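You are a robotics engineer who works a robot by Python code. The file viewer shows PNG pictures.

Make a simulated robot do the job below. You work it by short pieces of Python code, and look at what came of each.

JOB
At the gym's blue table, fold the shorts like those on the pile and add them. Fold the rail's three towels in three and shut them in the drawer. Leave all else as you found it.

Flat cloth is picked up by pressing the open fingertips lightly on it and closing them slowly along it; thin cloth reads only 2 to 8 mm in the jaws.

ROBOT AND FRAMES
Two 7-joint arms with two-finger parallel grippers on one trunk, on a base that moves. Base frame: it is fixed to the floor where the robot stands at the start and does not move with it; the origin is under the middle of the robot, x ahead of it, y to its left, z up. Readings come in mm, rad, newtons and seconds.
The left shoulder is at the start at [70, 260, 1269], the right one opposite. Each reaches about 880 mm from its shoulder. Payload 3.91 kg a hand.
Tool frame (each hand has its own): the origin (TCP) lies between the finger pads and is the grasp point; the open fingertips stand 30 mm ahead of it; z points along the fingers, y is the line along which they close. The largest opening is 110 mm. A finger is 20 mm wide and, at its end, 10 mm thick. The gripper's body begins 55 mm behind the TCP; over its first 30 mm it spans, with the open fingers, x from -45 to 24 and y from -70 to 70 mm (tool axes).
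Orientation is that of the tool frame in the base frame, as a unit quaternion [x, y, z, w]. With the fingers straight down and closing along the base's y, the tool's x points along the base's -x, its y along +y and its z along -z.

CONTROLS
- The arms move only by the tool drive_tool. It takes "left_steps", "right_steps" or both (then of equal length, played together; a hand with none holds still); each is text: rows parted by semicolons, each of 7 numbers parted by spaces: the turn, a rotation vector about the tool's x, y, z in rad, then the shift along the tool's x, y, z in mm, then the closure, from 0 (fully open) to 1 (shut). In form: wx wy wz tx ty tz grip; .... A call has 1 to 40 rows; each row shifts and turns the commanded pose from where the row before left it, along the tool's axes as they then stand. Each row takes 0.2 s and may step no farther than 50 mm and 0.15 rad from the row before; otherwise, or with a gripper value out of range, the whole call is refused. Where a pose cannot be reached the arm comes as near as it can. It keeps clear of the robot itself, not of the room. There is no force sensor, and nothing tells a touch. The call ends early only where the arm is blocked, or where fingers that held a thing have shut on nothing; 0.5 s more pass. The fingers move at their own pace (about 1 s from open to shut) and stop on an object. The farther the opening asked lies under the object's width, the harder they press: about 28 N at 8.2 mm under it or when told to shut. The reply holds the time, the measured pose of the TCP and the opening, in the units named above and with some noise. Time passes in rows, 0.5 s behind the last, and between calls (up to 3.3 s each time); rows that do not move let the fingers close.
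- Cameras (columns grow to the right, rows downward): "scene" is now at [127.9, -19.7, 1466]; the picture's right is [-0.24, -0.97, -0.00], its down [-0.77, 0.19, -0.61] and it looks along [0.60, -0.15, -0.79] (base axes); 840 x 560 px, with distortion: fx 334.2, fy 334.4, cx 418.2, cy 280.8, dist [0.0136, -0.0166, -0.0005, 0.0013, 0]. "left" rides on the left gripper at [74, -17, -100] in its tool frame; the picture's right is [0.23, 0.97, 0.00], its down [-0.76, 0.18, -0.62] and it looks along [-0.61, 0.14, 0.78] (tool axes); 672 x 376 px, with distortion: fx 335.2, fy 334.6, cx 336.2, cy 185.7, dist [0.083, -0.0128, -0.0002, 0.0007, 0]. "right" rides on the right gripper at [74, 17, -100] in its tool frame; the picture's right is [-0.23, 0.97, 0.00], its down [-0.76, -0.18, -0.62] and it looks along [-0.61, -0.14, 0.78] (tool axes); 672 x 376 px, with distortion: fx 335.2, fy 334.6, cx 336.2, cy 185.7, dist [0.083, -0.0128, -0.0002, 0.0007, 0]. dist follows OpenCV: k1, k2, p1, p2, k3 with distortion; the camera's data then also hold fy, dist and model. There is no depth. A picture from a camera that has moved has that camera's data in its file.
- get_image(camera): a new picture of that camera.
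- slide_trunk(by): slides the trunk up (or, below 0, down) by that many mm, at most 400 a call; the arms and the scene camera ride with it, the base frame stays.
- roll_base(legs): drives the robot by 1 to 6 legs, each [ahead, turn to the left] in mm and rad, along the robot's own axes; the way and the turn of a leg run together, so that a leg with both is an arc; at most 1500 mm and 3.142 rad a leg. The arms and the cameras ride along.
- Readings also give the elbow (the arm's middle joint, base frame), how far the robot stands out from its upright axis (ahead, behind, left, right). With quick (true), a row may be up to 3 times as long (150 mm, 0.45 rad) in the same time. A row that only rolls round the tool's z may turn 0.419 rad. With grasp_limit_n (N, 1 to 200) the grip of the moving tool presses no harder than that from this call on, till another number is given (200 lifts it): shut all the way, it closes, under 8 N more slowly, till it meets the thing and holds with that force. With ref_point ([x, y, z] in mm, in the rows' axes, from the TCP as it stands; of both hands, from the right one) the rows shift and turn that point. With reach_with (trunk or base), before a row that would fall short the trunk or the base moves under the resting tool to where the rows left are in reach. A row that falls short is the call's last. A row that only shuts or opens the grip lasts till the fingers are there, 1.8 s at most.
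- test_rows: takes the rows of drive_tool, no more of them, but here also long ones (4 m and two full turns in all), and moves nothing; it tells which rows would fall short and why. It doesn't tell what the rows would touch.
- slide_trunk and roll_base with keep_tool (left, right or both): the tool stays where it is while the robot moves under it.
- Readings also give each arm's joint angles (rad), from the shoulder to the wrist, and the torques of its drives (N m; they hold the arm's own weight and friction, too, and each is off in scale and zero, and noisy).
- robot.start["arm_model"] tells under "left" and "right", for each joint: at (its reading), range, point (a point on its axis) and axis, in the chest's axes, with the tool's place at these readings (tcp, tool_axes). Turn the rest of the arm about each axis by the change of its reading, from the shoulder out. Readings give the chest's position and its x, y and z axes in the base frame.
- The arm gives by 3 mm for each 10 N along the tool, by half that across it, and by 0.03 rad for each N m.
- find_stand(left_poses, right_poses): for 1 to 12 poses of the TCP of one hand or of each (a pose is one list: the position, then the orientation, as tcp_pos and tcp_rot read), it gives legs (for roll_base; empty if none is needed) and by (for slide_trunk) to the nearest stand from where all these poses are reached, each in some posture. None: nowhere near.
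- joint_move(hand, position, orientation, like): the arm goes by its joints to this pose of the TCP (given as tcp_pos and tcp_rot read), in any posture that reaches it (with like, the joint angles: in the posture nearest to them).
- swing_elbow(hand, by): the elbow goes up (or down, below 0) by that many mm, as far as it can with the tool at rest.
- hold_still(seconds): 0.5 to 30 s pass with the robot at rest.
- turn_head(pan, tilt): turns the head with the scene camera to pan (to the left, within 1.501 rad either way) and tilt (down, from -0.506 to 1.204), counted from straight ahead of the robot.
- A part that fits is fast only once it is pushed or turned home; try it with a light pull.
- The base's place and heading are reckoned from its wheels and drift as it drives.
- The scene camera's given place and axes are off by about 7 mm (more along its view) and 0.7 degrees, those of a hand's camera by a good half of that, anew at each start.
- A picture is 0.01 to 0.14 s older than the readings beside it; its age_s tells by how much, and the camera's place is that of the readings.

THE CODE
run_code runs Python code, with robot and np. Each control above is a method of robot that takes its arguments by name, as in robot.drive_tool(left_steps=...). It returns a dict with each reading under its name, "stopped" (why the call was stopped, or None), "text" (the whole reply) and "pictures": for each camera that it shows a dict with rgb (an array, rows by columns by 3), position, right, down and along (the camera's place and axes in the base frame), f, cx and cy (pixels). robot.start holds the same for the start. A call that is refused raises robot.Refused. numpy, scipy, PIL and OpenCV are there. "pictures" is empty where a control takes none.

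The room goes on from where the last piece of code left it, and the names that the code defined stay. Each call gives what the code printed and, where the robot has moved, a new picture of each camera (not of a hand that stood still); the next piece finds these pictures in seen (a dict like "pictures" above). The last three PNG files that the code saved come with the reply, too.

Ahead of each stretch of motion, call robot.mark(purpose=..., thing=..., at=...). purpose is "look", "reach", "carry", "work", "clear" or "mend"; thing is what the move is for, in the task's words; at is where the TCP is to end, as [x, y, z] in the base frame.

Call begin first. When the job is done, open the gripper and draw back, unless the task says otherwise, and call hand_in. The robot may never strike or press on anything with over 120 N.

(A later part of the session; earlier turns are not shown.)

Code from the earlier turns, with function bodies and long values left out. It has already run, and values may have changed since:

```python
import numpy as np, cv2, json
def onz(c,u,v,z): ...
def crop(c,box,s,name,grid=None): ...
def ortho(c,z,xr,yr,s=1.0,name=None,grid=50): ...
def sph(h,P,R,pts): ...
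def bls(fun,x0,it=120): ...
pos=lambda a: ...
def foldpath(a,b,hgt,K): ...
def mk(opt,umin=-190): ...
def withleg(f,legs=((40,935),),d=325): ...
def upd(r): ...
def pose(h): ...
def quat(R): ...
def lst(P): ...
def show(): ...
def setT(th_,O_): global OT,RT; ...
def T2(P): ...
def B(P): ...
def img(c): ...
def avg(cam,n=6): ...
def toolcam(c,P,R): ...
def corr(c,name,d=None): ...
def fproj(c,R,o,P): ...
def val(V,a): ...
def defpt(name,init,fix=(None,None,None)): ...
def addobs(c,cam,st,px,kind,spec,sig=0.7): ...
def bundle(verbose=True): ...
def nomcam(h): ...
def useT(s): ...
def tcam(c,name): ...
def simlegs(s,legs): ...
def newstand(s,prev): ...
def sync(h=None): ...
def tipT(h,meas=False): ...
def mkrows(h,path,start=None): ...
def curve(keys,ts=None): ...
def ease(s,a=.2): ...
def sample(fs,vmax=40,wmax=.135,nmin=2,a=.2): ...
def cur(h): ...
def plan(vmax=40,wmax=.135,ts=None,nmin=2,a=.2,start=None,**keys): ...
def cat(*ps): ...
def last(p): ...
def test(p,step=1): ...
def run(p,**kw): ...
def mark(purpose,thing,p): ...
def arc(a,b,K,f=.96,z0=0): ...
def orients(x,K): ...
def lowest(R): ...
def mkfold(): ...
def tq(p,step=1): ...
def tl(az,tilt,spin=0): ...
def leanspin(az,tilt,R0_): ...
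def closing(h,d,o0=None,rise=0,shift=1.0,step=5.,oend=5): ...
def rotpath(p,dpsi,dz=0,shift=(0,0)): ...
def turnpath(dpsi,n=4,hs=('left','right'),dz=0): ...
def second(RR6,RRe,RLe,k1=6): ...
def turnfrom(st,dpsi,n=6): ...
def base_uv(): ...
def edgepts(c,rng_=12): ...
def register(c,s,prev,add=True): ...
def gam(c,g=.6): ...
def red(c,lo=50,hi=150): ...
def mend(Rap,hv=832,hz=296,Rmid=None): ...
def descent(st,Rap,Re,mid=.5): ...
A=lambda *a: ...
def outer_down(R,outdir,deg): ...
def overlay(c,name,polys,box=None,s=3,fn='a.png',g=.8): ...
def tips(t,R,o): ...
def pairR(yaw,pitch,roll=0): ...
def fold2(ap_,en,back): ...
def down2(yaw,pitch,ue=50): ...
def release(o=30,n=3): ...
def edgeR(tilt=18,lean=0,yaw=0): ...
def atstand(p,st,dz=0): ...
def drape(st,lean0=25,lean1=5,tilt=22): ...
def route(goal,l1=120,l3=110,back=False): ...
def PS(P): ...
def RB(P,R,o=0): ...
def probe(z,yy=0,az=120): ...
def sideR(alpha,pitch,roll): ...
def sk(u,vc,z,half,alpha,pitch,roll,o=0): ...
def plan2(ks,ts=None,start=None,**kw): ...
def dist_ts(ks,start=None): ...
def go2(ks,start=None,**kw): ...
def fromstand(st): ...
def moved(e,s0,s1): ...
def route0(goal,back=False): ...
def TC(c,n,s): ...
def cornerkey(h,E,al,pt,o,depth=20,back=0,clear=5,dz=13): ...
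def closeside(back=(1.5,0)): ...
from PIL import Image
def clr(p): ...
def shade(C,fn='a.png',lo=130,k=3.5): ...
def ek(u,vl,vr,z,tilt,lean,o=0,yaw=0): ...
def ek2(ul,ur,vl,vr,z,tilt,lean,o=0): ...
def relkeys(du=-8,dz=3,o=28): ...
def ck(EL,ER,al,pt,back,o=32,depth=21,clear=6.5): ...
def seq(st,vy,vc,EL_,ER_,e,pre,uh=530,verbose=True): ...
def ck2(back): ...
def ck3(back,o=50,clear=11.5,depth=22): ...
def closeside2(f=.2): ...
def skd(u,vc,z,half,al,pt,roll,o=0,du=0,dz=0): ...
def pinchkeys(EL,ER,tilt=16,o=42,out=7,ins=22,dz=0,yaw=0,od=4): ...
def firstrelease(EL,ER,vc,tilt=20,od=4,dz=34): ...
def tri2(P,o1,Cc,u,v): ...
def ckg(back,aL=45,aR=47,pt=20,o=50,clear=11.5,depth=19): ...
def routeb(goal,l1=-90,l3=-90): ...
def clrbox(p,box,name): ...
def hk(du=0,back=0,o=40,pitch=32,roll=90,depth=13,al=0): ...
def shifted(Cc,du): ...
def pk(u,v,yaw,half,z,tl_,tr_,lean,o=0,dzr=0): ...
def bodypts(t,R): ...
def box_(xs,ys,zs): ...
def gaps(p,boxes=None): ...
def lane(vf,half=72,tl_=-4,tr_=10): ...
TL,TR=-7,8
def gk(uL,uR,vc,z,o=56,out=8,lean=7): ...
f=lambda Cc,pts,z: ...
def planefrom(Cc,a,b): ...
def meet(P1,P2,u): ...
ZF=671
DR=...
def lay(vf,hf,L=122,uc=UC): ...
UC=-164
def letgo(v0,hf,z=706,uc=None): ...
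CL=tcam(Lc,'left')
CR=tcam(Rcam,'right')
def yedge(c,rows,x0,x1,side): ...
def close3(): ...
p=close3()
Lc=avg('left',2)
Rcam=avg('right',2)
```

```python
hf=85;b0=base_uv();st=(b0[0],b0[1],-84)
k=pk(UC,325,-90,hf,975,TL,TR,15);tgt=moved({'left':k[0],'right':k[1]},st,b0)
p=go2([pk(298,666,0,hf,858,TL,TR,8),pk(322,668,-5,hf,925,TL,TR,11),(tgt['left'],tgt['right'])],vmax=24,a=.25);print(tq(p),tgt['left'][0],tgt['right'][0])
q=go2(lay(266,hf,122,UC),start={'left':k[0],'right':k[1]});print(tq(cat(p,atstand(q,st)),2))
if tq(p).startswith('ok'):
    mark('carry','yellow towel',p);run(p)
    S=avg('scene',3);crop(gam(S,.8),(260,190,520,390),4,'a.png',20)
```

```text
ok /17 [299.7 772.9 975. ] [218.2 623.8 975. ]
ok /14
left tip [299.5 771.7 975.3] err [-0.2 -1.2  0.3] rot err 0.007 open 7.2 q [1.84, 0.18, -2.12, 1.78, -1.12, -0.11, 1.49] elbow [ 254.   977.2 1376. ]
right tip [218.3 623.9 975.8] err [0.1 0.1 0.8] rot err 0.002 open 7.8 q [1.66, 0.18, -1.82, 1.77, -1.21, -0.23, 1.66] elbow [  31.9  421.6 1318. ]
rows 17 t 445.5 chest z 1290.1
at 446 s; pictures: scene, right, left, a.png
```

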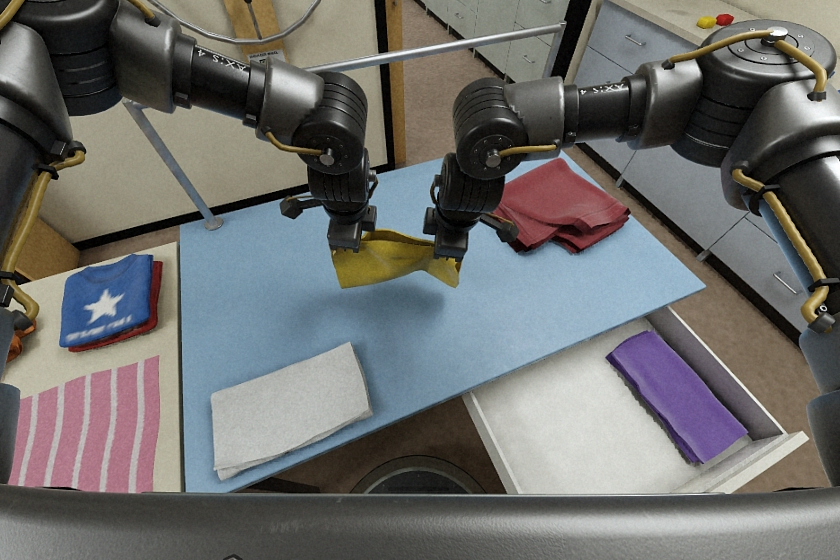

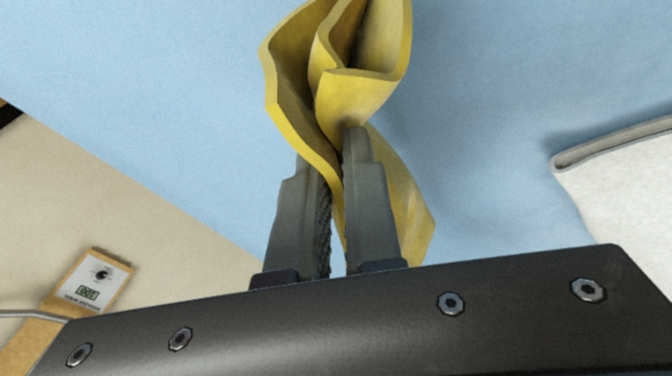

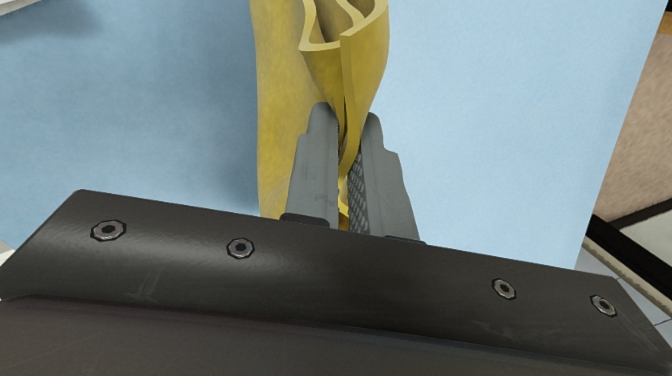

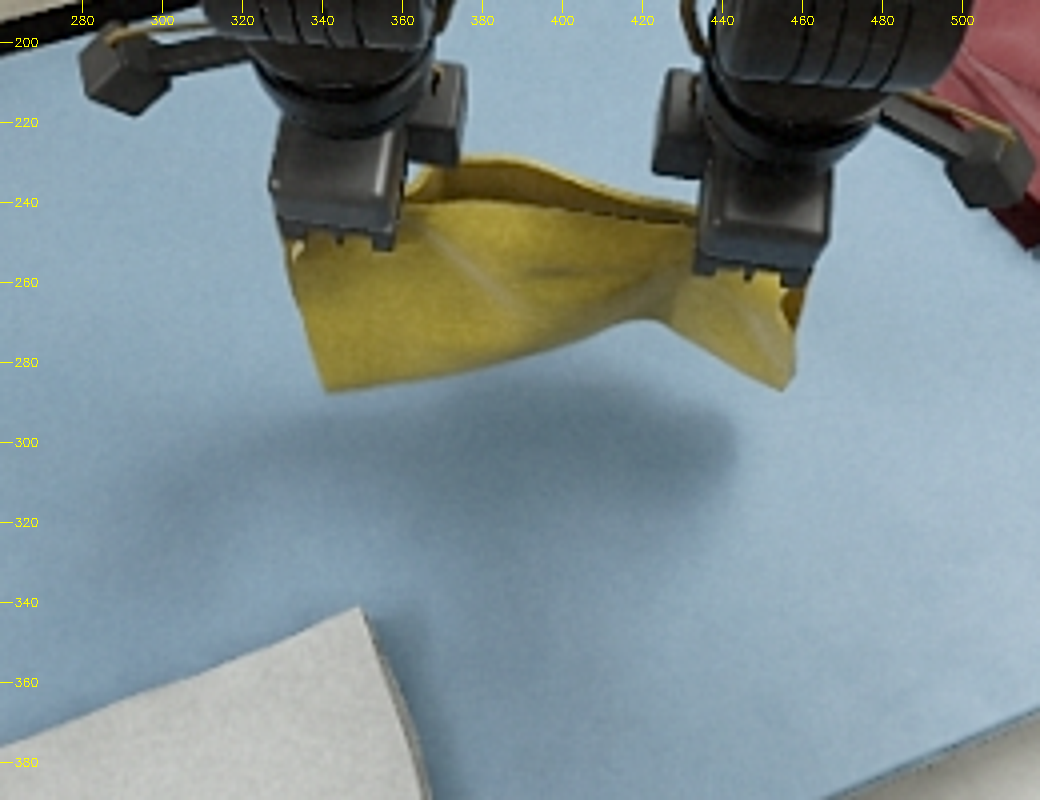

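```python
robot.mark(purpose='carry',thing='yellow towel',at=lst(B(A(UC-hf,325,1000))))
r=upd(robot.roll_base(legs=[[0,round(float(np.radians(-84-base_uv()[2])),4)]]));S=avg('scene',5);register(S,'s18','s17');sync();show()
C=tcam(S,'scene');overlay(S,'scene',DR,(270,170,570,420),3.6,'a.png',.8)
Lc=avg('left',3);Rcam=avg('right',3);CL=tcam(Lc,'left');CR=tcam(Rcam,'right');print(cur('left')[0],cur('right')[0])
```

```text
reg s18 [-19.1, 621.86, -493.33] {'F': (15, -0.0), 'B': (13, 0.01), 'R': (6, -0.0), 'L': (0, 0.0)} base [-263.3  866.8  -83.3]
t 449.8 base [656.5, 412.6, -1.791] chest [656.7, 411.9, 1290.1]
left tcp [ 661.9 -152.6 1003.7] uv [ -73.6  335.1 1003.7] z [0.12, -0.25, -0.96] y [0.01, -0.97, 0.26] open 7.2 q [1.84, 0.18, -2.12, 1.78, -1.13, -0.11, 1.48]
right tcp [ 500.8  -99.1 1003.6] uv [-243.4  332.9 1003.6] z [0.14, -0.25, -0.96] y [-0.01, 0.97, -0.26] open 7.7 q [1.66, 0.18, -1.82, 1.76, -1.21, -0.23, 1.66]
[-69.9 327.4 974.9] [-239.2  325.3  974.9]
at 450 s; pictures: scene, right, left, a.png
```

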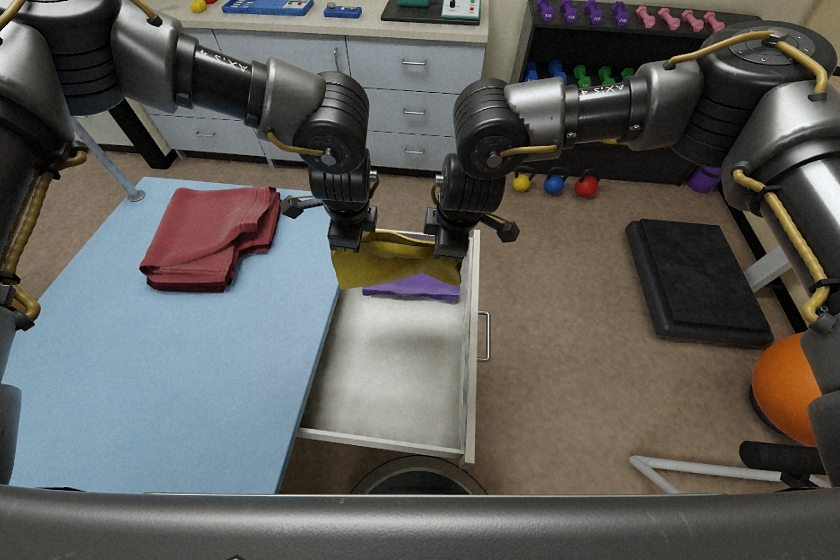

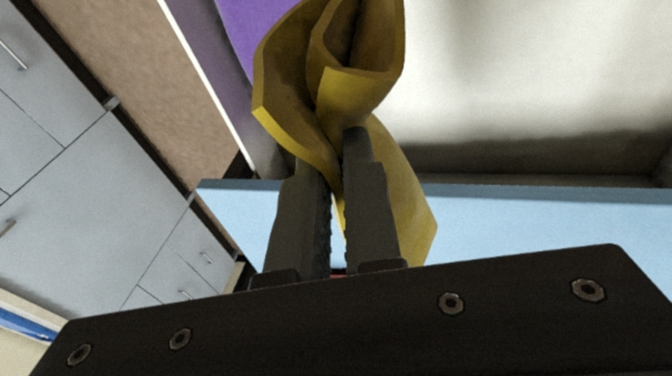

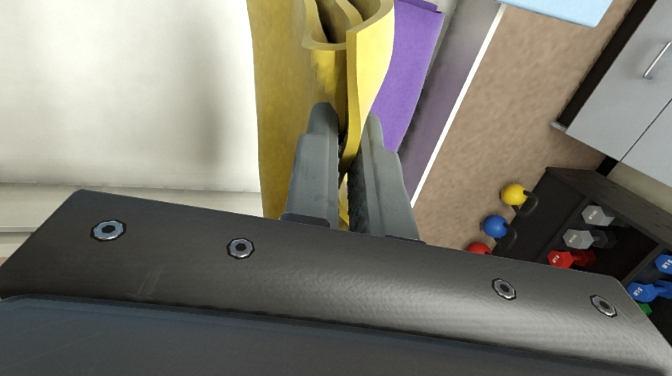

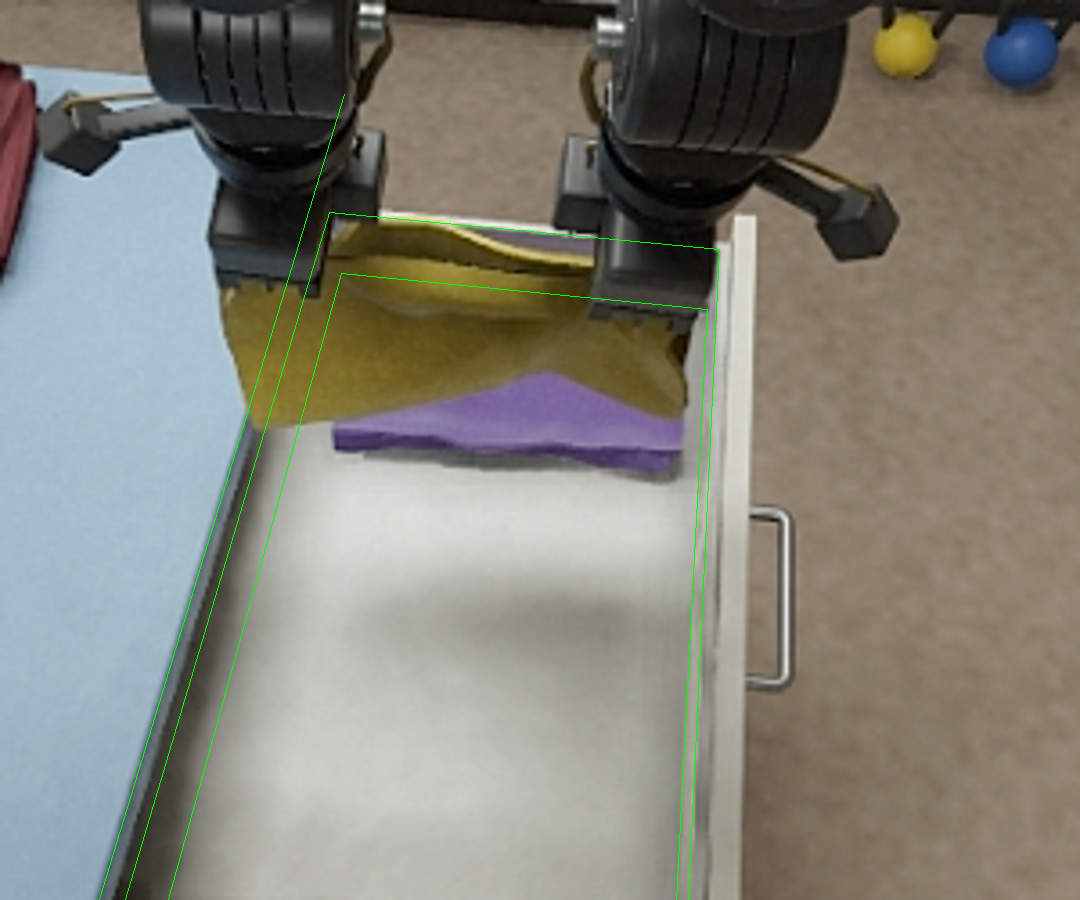

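```python
hf=85.5
ks=[pk(UC,240,-90,hf,880,TL,TR,18),pk(UC,226,-90,hf,816,TL,TR,20),pk(UC,280,-90,hf,796,TL,TR,19),pk(UC,316,-90,hf,768,TL,TR,17),pk(UC,374,-90,hf,712,TL,TR,15)]
p=go2(ks,vmax=22,a=.2);print(tq(p),gaps(p))
if tq(p).startswith('ok'):
    mark('carry','yellow towel',p);run(p)
    S=avg('scene',5);C=tcam(S,'scene');crop(gam(S,.8),(300,220,520,400),4.8,'a.png',20)
```

```text
ok /27 {'l-table': 22, 'r-panel': 32, 'r-fwall': 40}
left tip [-78.9 373.7 712.4] err [-0.4 -0.3  0.4] rot err 0.004 open 7.2 q [1.23, 0.13, -2.16, 1.4, -0.91, -0.52, 1.19] elbow [  69.1  482.5 1147. ]
right tip [-250.2  373.5  711.7] err [-0.7 -0.5 -0.3] rot err 0.008 open 7.7 q [1.17, 0.12, -2.07, 1.43, -0.77, -0.56, 1.32] elbow [-490.6  424.1 1128. ]
rows 27 t 456.9 chest z 1289.2
at 457 s; pictures: scene, right, left, a.png
```

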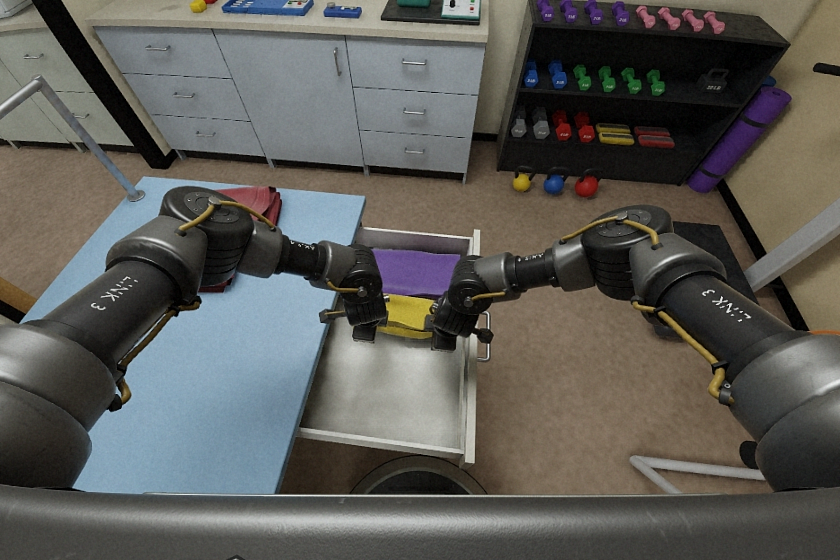

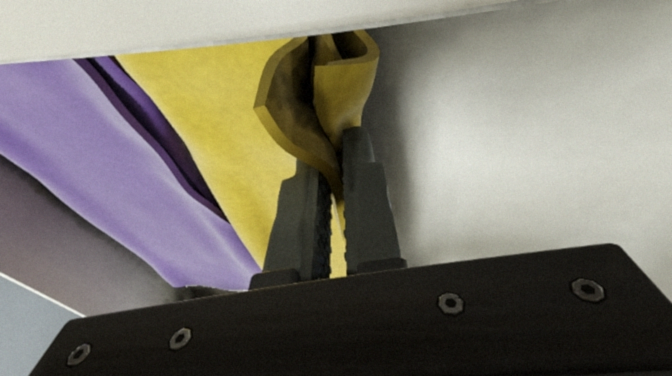

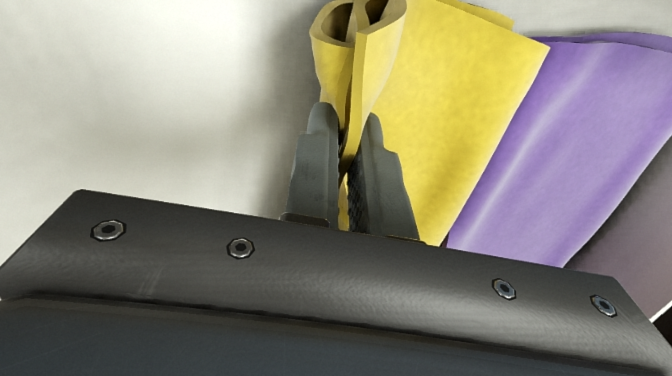

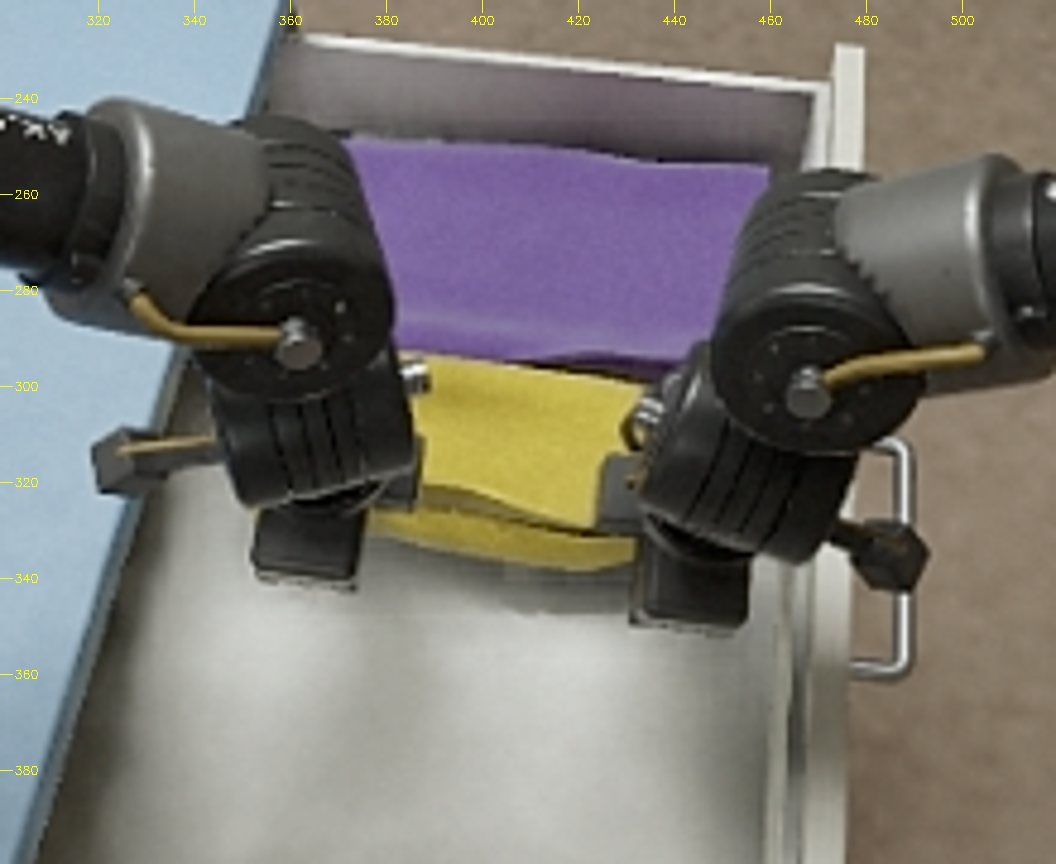

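```python
print([onz(C,x,y,690).round().tolist() for x,y in((385,293),(410,296),(435,299.5))])
p=letgo(377,hf);print(tq(p),gaps(p))
mark('clear','yellow towel',p);run(p)
S=avg('scene',5);C=tcam(S,'scene');crop(gam(S,.8),(300,220,520,400),4.8,'a.png',20)
```

```text
[[-99.0, 263.0, 690.0], [-169.0, 264.0, 690.0], [-238.0, 267.0, 690.0]]
ok /7 {'l-table': 16, 'r-panel': 26, 'r-fwall': 37}
left tip [-79.  434.1 714.6] err [-0.5  0.1  0.6] rot err 0.005 open 54.5 q [1.2, 0.18, -2.15, 1.6, -0.98, -0.67, 1.34] elbow [  84.2  490.9 1137. ]
right tip [-250.6  434.2  714.2] err [-1.1  0.2  0.2] rot err 0.004 open 54.1 q [1.13, 0.12, -2.07, 1.6, -0.84, -0.71, 1.46] elbow [-493.9  430.4 1115. ]
rows 7 t 458.6 chest z 1290.4
at 459 s; pictures: scene, right, left, a.png
```

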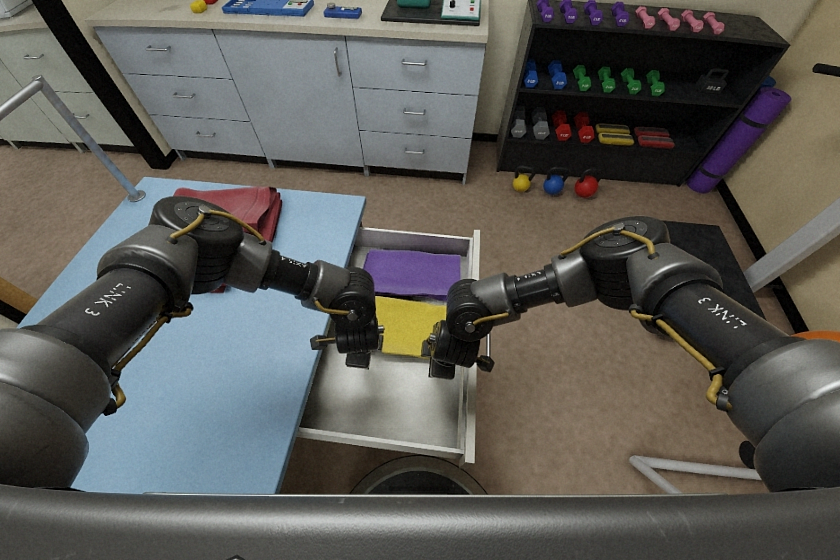

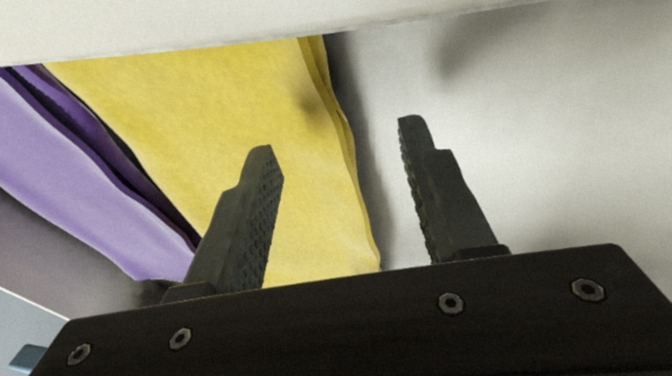

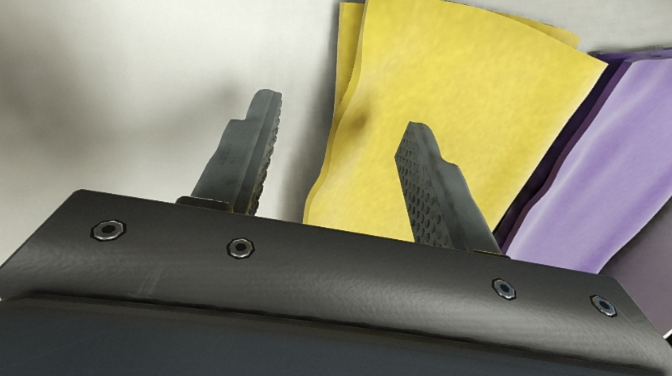

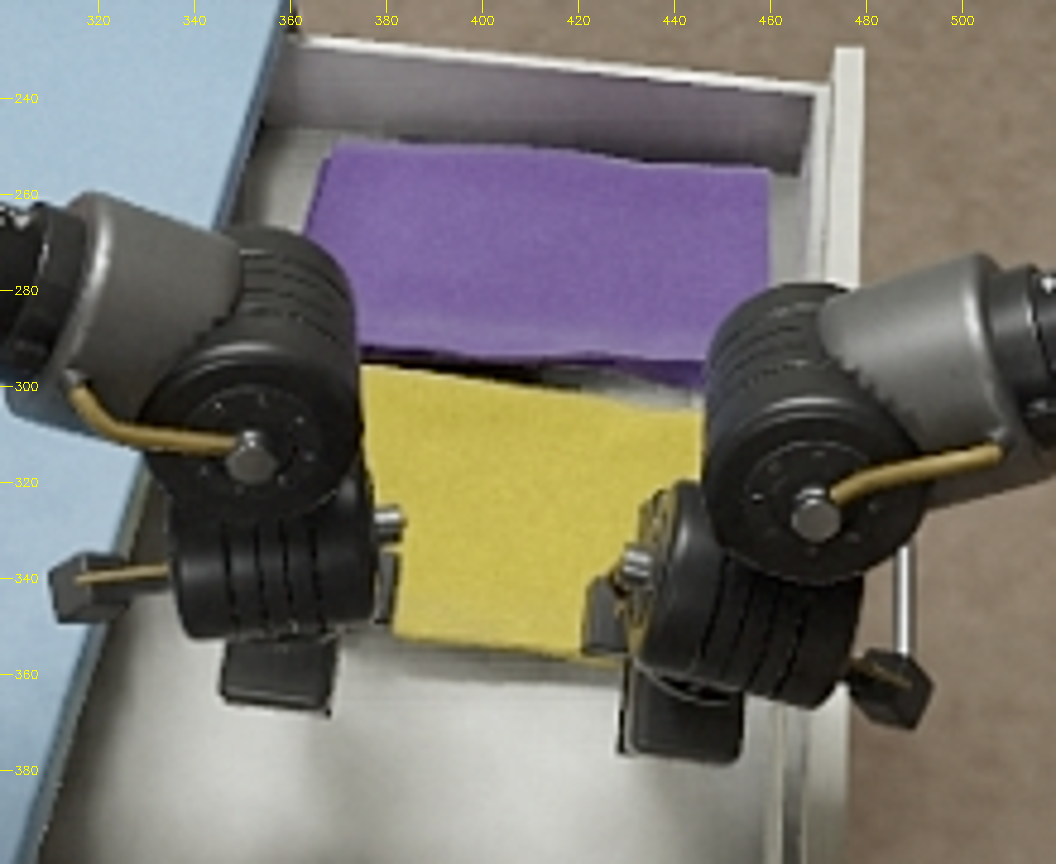

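```python
b0=base_uv()
for st in((b0[0],b0[1],8),(b0[0],b0[1],16),(b0[0]-40,b0[1]+20,10),(b0[0]-60,b0[1]+40,8)):
    hy=gk(20,21,980,885);tgt=moved({'left':hy[0],'right':hy[1]},st,b0)
    p=go2([pk(UC-8,445,-89,hf,800,TL,TR,13,56),(tgt['left'],tgt['right'])],a=.25)
    st2=(st[0],st[1],-82);k=pk(UC,440,-90,hf,975,TL,TR,15);t2=moved({'left':k[0],'right':k[1]},st2,st)
    q=go2([gk(20,21,980,807),pk(100,980,0,hf,858,TL,TR,8),pk(130,975,0,hf,925,TL,TR,11),(t2['left'],t2['right'])],start={'left':hy[0],'right':hy[1]})
    w=go2(lay(438,hf,122,UC),start={'left':k[0],'right':k[1]});w=cat(w,letgo(546,hf))
    print(np.round(st),tq(p),'|',tq(cat(p,atstand(q,st)))[:100],'|',tq(cat(p,atstand(q,st),atstand(w,st2)),2)[:110],gaps(w))
```

```text
[-264.  867.    8.] ok /9 | ok /20 | ok /19 {'l-table': 16, 'l-lwall': 0, 'r-panel': 26, 'r-fwall': 37, 'r-lwall': 0}
[-264.  867.   16.] ok /9 | ok /21 | ok /20 {'l-table': 16, 'l-lwall': 0, 'r-panel': 26, 'r-fwall': 37, 'r-lwall': 0}
[-304.  887.   10.] ok /7 | ok /19 | ok /19 {'l-table': 16, 'l-lwall': 0, 'r-panel': 26, 'r-fwall': 37, 'r-lwall': 0}
[-324.  907.    8.] ok /7 | ok /21 | ok /20 {'l-table': 16, 'l-lwall': 0, 'r-panel': 26, 'r-fwall': 37, 'r-lwall': 0}
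at 459 s; pictures: scene
```

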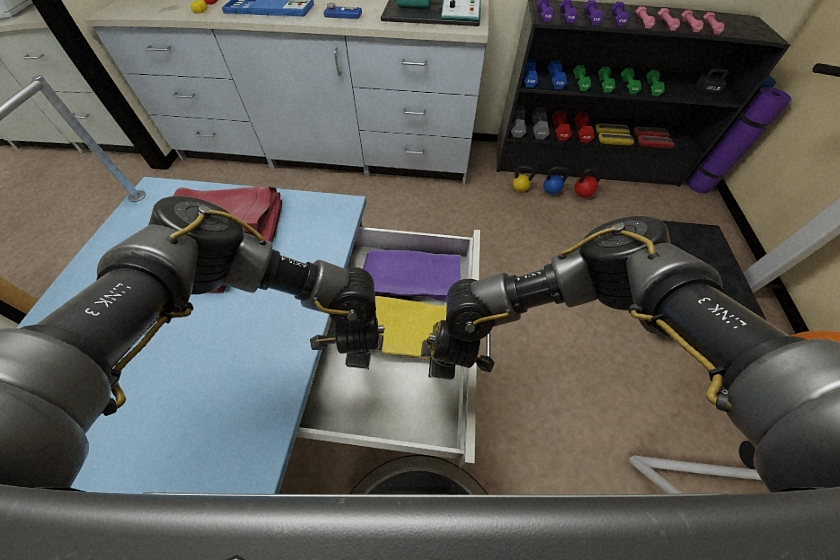

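```python
st=(b0[0],b0[1],8);hy=gk(10,11,980,885);tgt=moved({'left':hy[0],'right':hy[1]},st,b0)
p=go2([pk(UC-6,460,-89,hf,800,TL,TR,13,56),(tgt['left'],tgt['right'])],a=.25);print(tq(p),gaps(p))
mark('reach','grey towel',p);run(p)
S=avg('scene',5);C=tcam(S,'scene');ortho(C,ZF+18,(-380,60),(30,680),1.7,'b.png')
robot.mark(purpose='reach',thing='grey towel',at=lst(B(A(40,892,840))))
r=upd(robot.roll_base(legs=[[0,round(float(np.radians(8-base_uv()[2])),4)]]));S=avg('scene',5);register(S,'s19','s18');sync();show()
C=tcam(S,'scene');Lc=avg('left',3);Rcam=avg('right',3);CL=tcam(Lc,'left');CR=tcam(Rcam,'right')
Image.fromarray(np.vstack([Lc['rgb'][0:250,120:560],Rcam['rgb'][0:250,120:560]])).resize((1100,1250),Image.LANCZOS).save('a.png')
```

```text
ok /9 {'l-table': 32, 'r-panel': 43}
left tip [-70.4 569.2 885.5] err [-0.6 -0.2  0.5] rot err 0.003 open 54.5 q [1.61, 0.03, -2.23, 2.42, -1.26, -0.48, 2.21] elbow [  33.7  450.1 1285. ]
right tip [-246.3  572.8  884.6] err [-0.5  0.5 -0.4] rot err 0.005 open 57.1 q [1.54, -0.17, -2.08, 2.29, -1.22, -0.53, 2.53] elbow [-381.7  412.1 1265. ]
rows 9 t 461.5 chest z 1289.6
reg s19 [-20.69, 599.94, -493.35] {'F': (22, -0.12), 'B': (15, 0.24), 'R': (4, 0.24), 'L': (12, -0.01)} base [-267.1  866.9    7.8]
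t 465.9 base [655.4, 411.5, -0.226] chest [656.3, 412.0, 1289.6]
left tcp [996.6 492.6 915.2] uv [  22.8 1062.5  915.2] z [0.12, 0.12, -0.99] y [0.99, -0.0, 0.12] open 54.5 q [1.61, 0.03, -2.23, 2.42, -1.26, -0.48, 2.21]
right tcp [935.2 327.2 914.5] uv [ 23.7 886.1 914.5] z [0.12, 0.14, -0.98] y [-0.99, 0.0, -0.12] open 57.1 q [1.54, -0.16, -2.08, 2.29, -1.22, -0.52, 2.53]
at 466 s; pictures: scene, right, left, b.png, a.png
```

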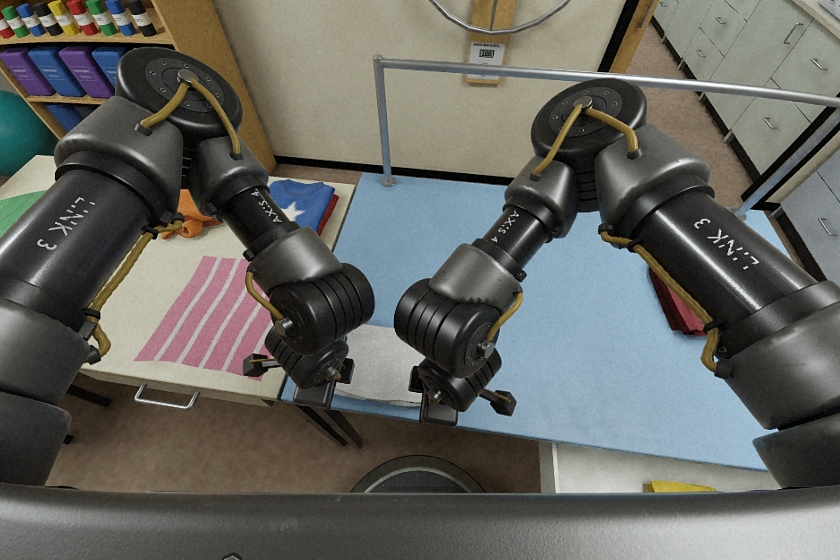

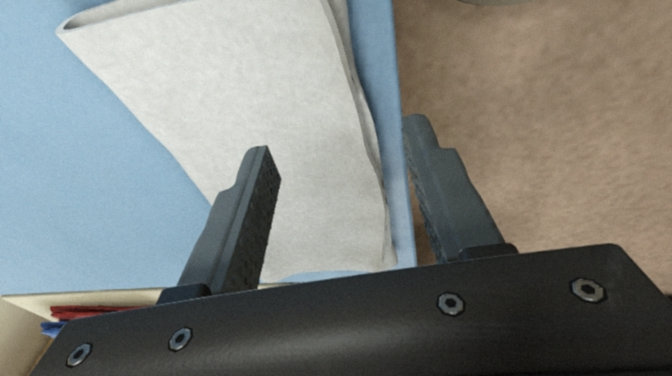

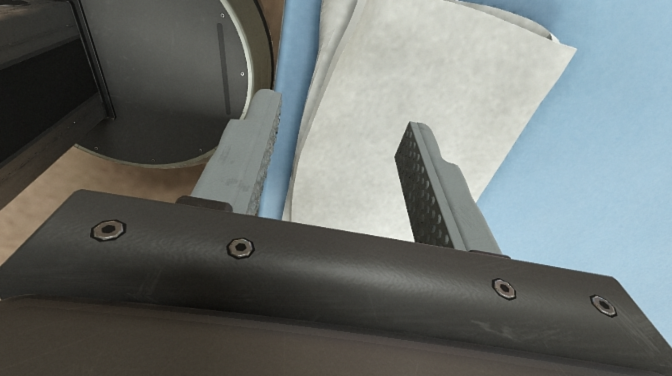

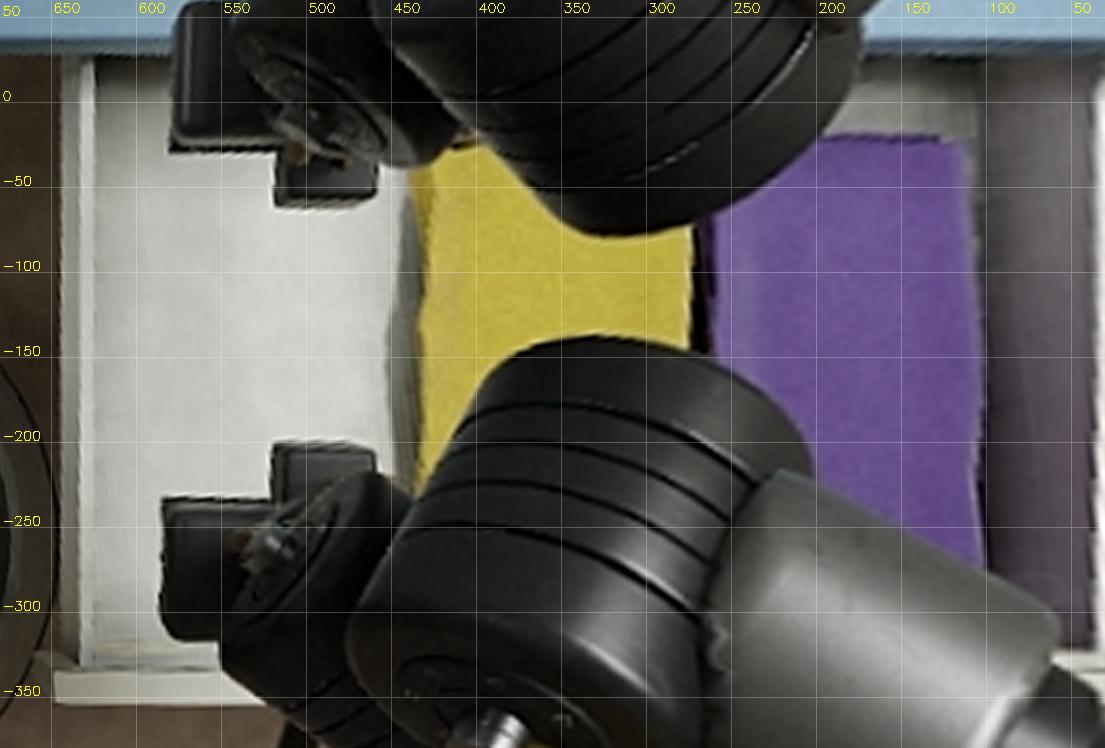

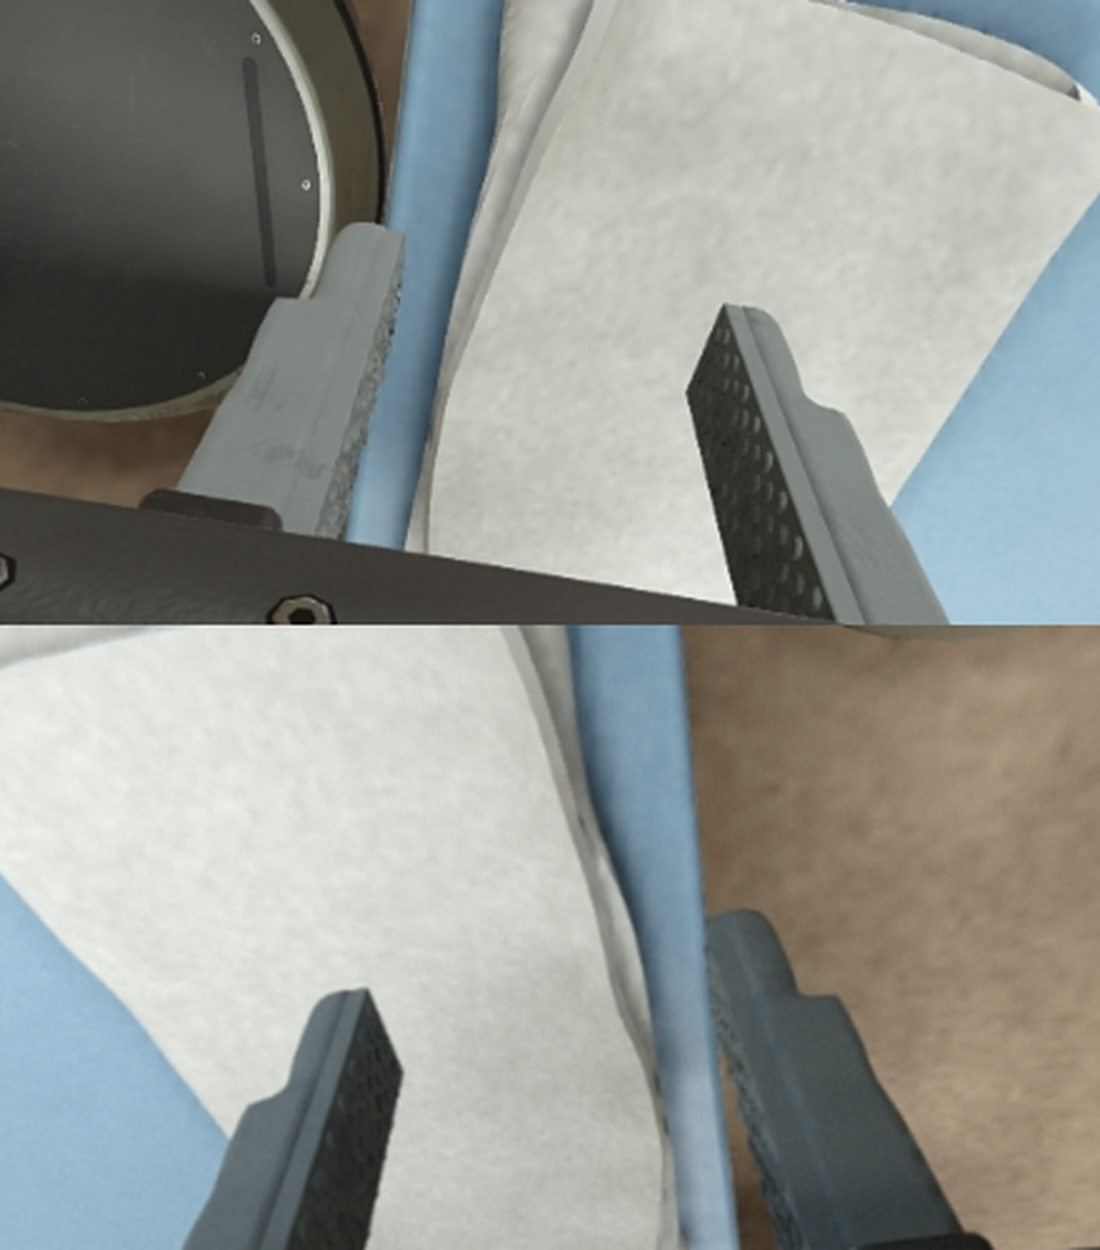

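```python
f=lambda Cc,pts,z:[onz(Cc,x,y,z).round(1).tolist() for x,y in pts]
print('L nose',f(CL,((320,20),(319.5,45),(313,75),(302,116)),811),'hem',f(CL,((352,20),(335,55),(320,90)),826),'table',f(CL,((283,10),(278,70)),798))
print('R nose',f(CR,((349,20),(351,46),(358,78),(372,116)),811),'hem',f(CR,((333,20),(345,55),(353,90)),826),'table',f(CR,((393,20),(400,90)),798))
```

```text
L nose [[19.7, 1097.0, 811.0], [21.9, 1084.3, 811.0], [21.3, 1066.8, 811.0], [19.0, 1039.7, 811.0]] hem [[34.3, 1102.1, 826.0], [29.2, 1083.5, 826.0], [24.8, 1063.0, 826.0]] table [[-0.6, 1096.0, 798.0], [0.7, 1062.3, 798.0]]
R nose [[22.4, 866.2, 811.0], [24.0, 879.7, 811.0], [23.4, 899.4, 811.0], [19.1, 927.9, 811.0]] hem [[27.9, 858.9, 826.0], [25.7, 876.9, 826.0], [25.3, 897.7, 826.0]] table [[0.4, 875.9, 798.0], [-0.1, 920.0, 798.0]]
at 466 s; pictures: none, as the robot has not moved
```

```python
p=go2([gk(20.5,22.5,980,840),gk(20.5,22.5,980,807)],a=.3,vmax=18);print(tq(p))
mark('reach','grey towel',p);run(p)
ez=[tipT(h,True)[0][2]-cur(h)[0][2] for h in('left','right')]
if min(ez)>0.3 and max(ez)<4:
    p=close3();run(p)
Lc=avg('left',2);Rcam=avg('right',2)
Image.fromarray(np.vstack([Lc['rgb'][0:250,150:530],Rcam['rgb'][0:250,150:530]])).resize((950,1250),Image.LANCZOS).save('a.png')
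```

```text
ok /7
left tip [  40.9 1068.4  807.4] err [0.4 0.4 0.4] rot err 0.006 open 54.5 q [1.42, 0.1, -2.29, 2.17, -1.2, -0.61, 1.94] elbow [ 133.2 1198.7 1212. ]
right tip [ 42.4 892.1 807.8] err [-0.1  0.1  0.8] rot err 0.003 open 57.2 q [1.35, -0.09, -2.16, 2.07, -1.11, -0.64, 2.23] elbow [ 188.2  724.6 1192. ]
rows 7 t 467.8 chest z 1289.7
left tip [  61.7 1065.3  810. ] err [-1.6 -0.9  1.7] rot err 0.004 open 8.1 q [1.45, 0.11, -2.27, 2.12, -1.16, -0.55, 1.87] elbow [ 134.6 1203.5 1223. ]
right tip [ 64.1 894.  810.1] err [-1.3  0.2  1.8] rot err 0.005 open 10.9 q [1.38, -0.05, -2.15, 2.02, -1.07, -0.59, 2.14] elbow [ 193.4  713.7 1202. ]
rows 12 t 470.5 chest z 1289.7
at 471 s; pictures: scene, right, left, a.png
```

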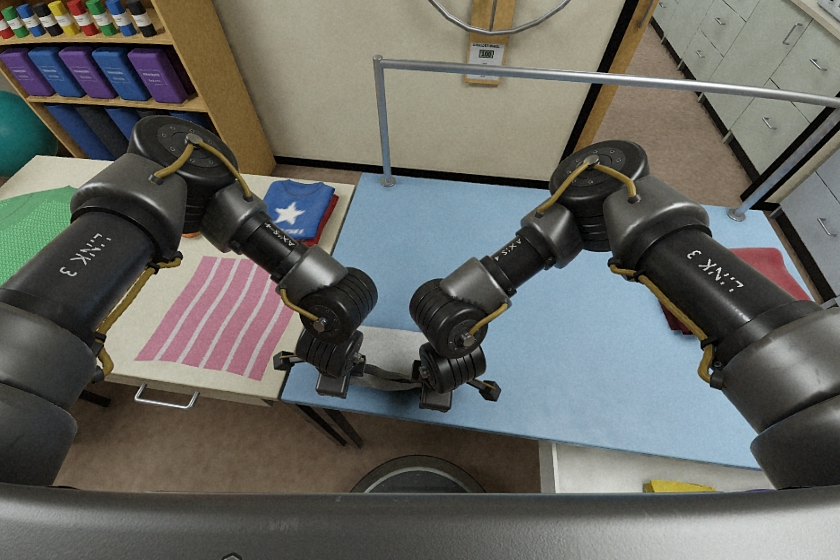

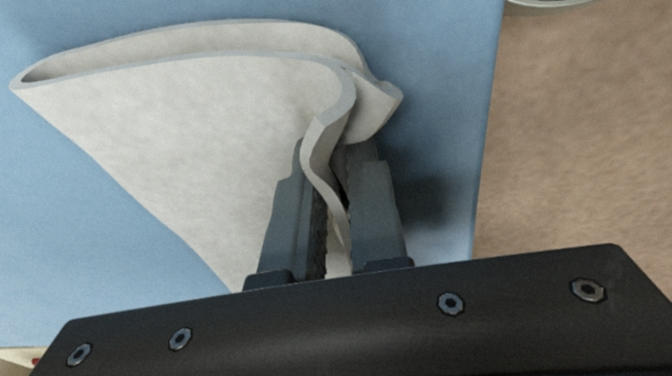

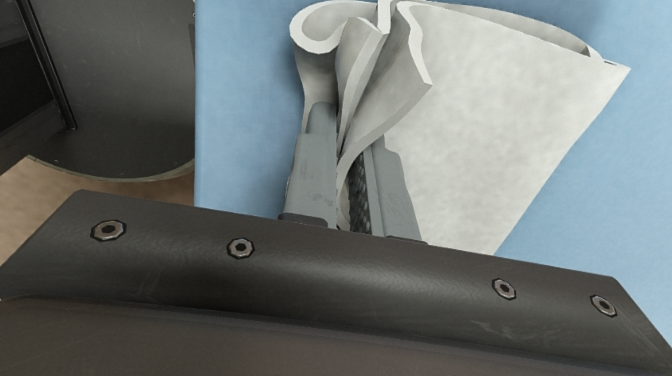

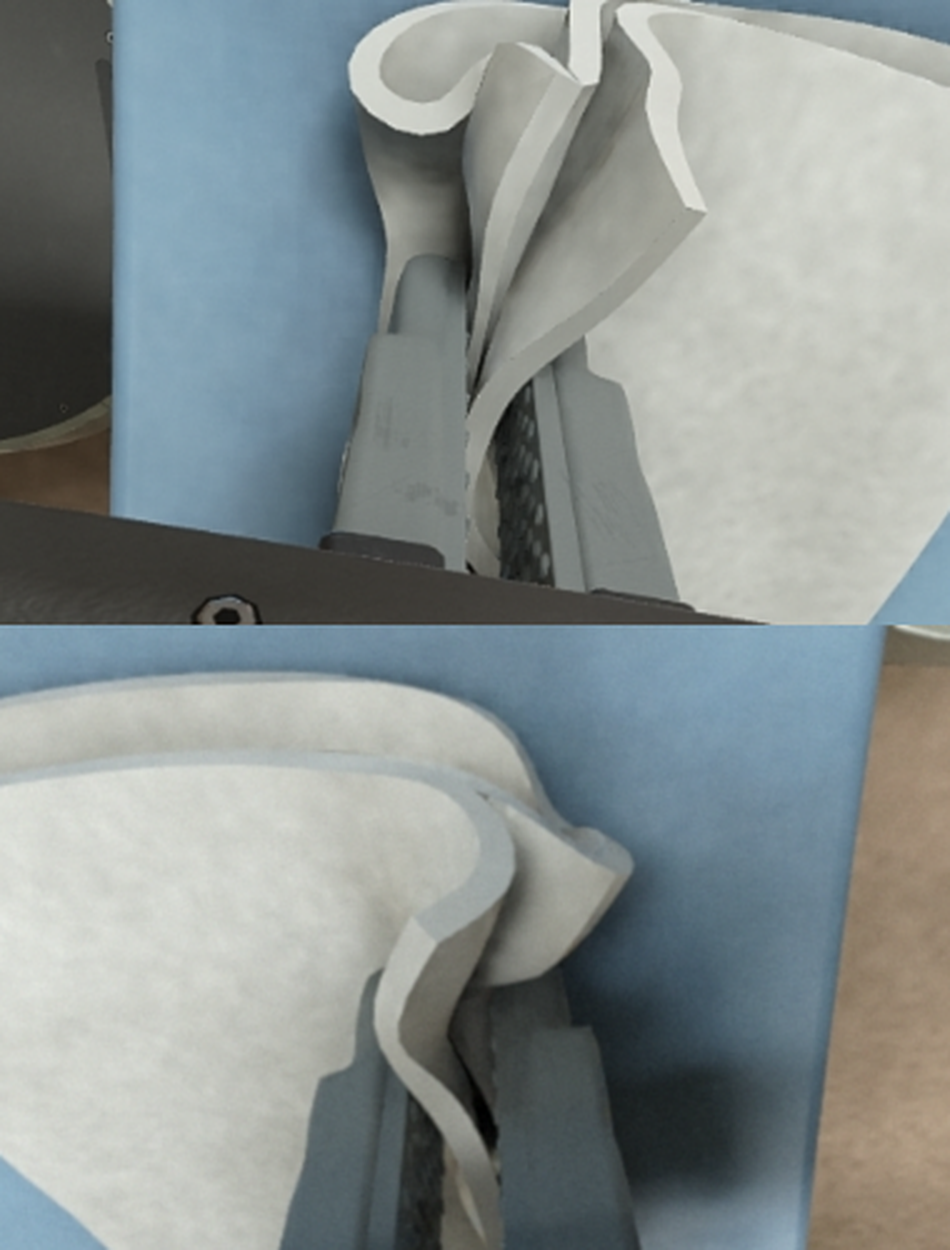

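```python
k0=gk(20.5,22.5,980,807)[0];kc=cur('left')
p={'left':[(kc[0]+(k0[0]+A(-1,-1,.5)-kc[0])*f_,kc[1],o) for f_,o in((.1,15),(.3,24),(.55,36),(.8,48),(1,58),(1,58))]}
mark('mend','grey towel',p);run(p)
Lc=avg('left',3);crop(Lc,(150,0,530,250),2.8,'a.png',20)
```

```text
left tip [  39.5 1066.3  807.7] err [ 0.  -0.7  0.2] rot err 0.005 open 58.4 q [1.42, 0.08, -2.3, 2.17, -1.19, -0.6, 1.96] elbow [ 134.3 1192.7 1213. ]
rows 6 t 471.9 chest z 1289.7
at 472 s; pictures: scene, left, a.png
```

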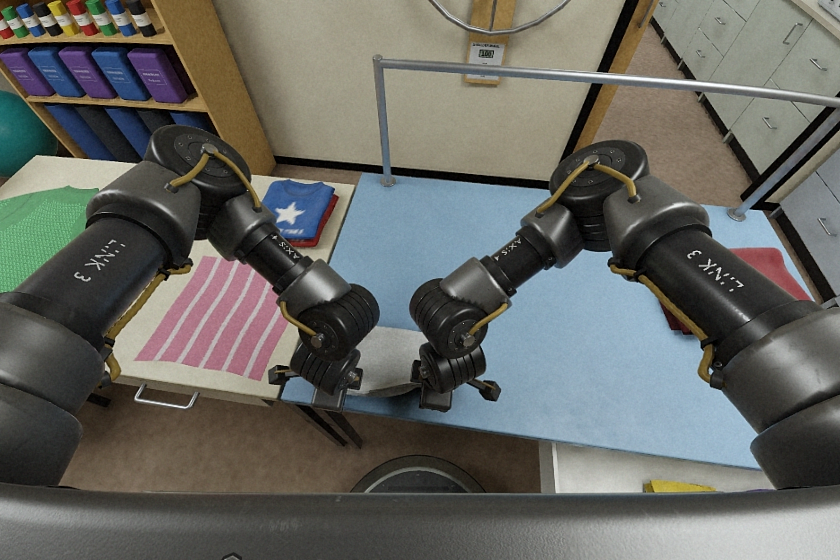

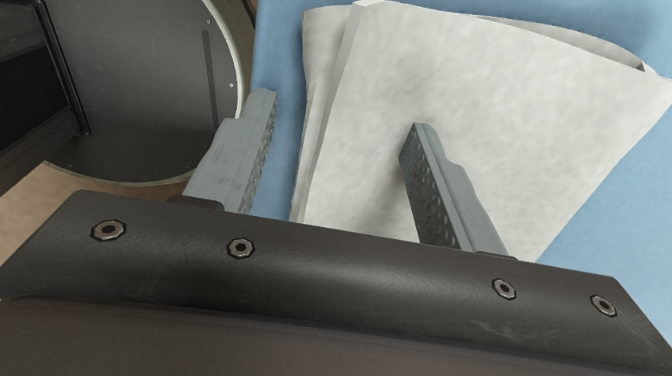

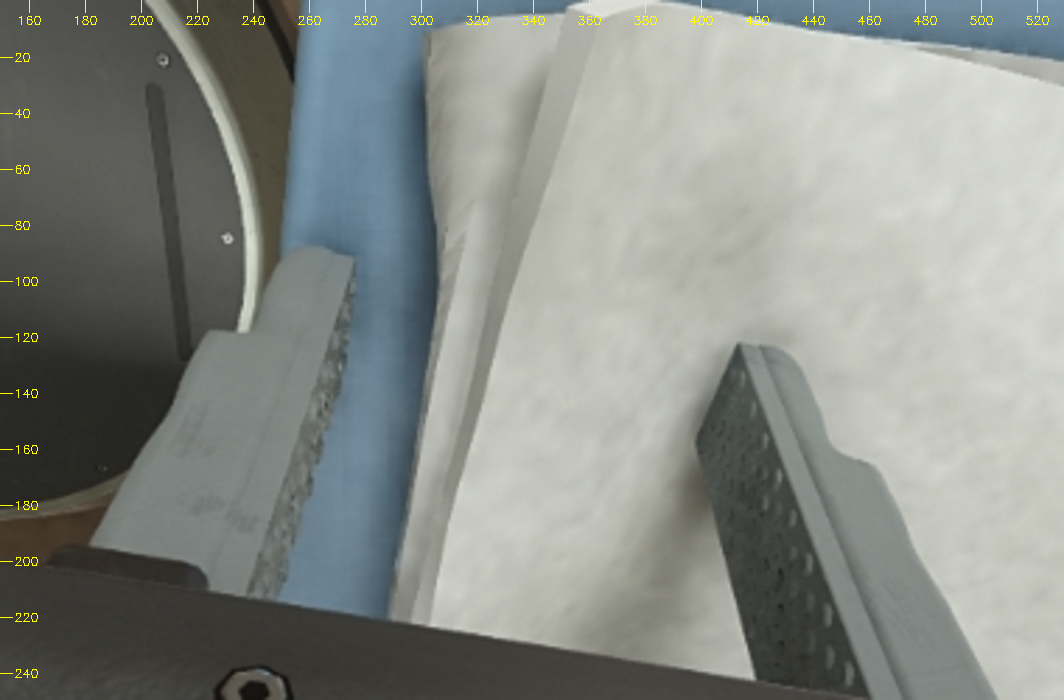

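```python
def scoop(h,ui,v,tilt):
    out=[]
    for o,ph,zi in((58,8,811.2),(54,9.5,810.8),(49,10.5,810.8),(44,11.7,810.8),(39,13,810.8),(34,14.7,810.8),(29,16.5,810.6),(24,19,810.5),(19,20.5,810.3),(14,21,810),(0,21,810),(0,21,810),(0,21,810)):
        R=edgeR(tilt,ph,0)[0 if h=='left' else 1];y=R[:,1]*np.sign(R[0,1])
        out.append((A(ui,v,zi)-y*max(o,10)/2,R,o))
    return out
p={'left':scoop('left',70,1065.5,TL)};print(tq(p),p['left'][0][0],cur('left')[0])
if tq(p).startswith('ok'):
    mark('mend','grey towel',p);run(p)
    Lc=avg('left',3);crop(Lc,(150,0,530,250),2.8,'a.png',20)
```

```text
ok /13 [  41.3 1065.5  807.2] [  39.5 1067.   807.5]
left tip [  64.8 1065.   808.7] err [-0.6 -0.5  0.5] rot err 0.005 open 9.6 q [1.41, -0.07, -2.44, 2.2, -1.31, -0.85, 2.29] elbow [ 137.7 1138.4 1206. ]
rows 13 t 474.5 chest z 1289.4
at 475 s; pictures: scene, left, a.png
```

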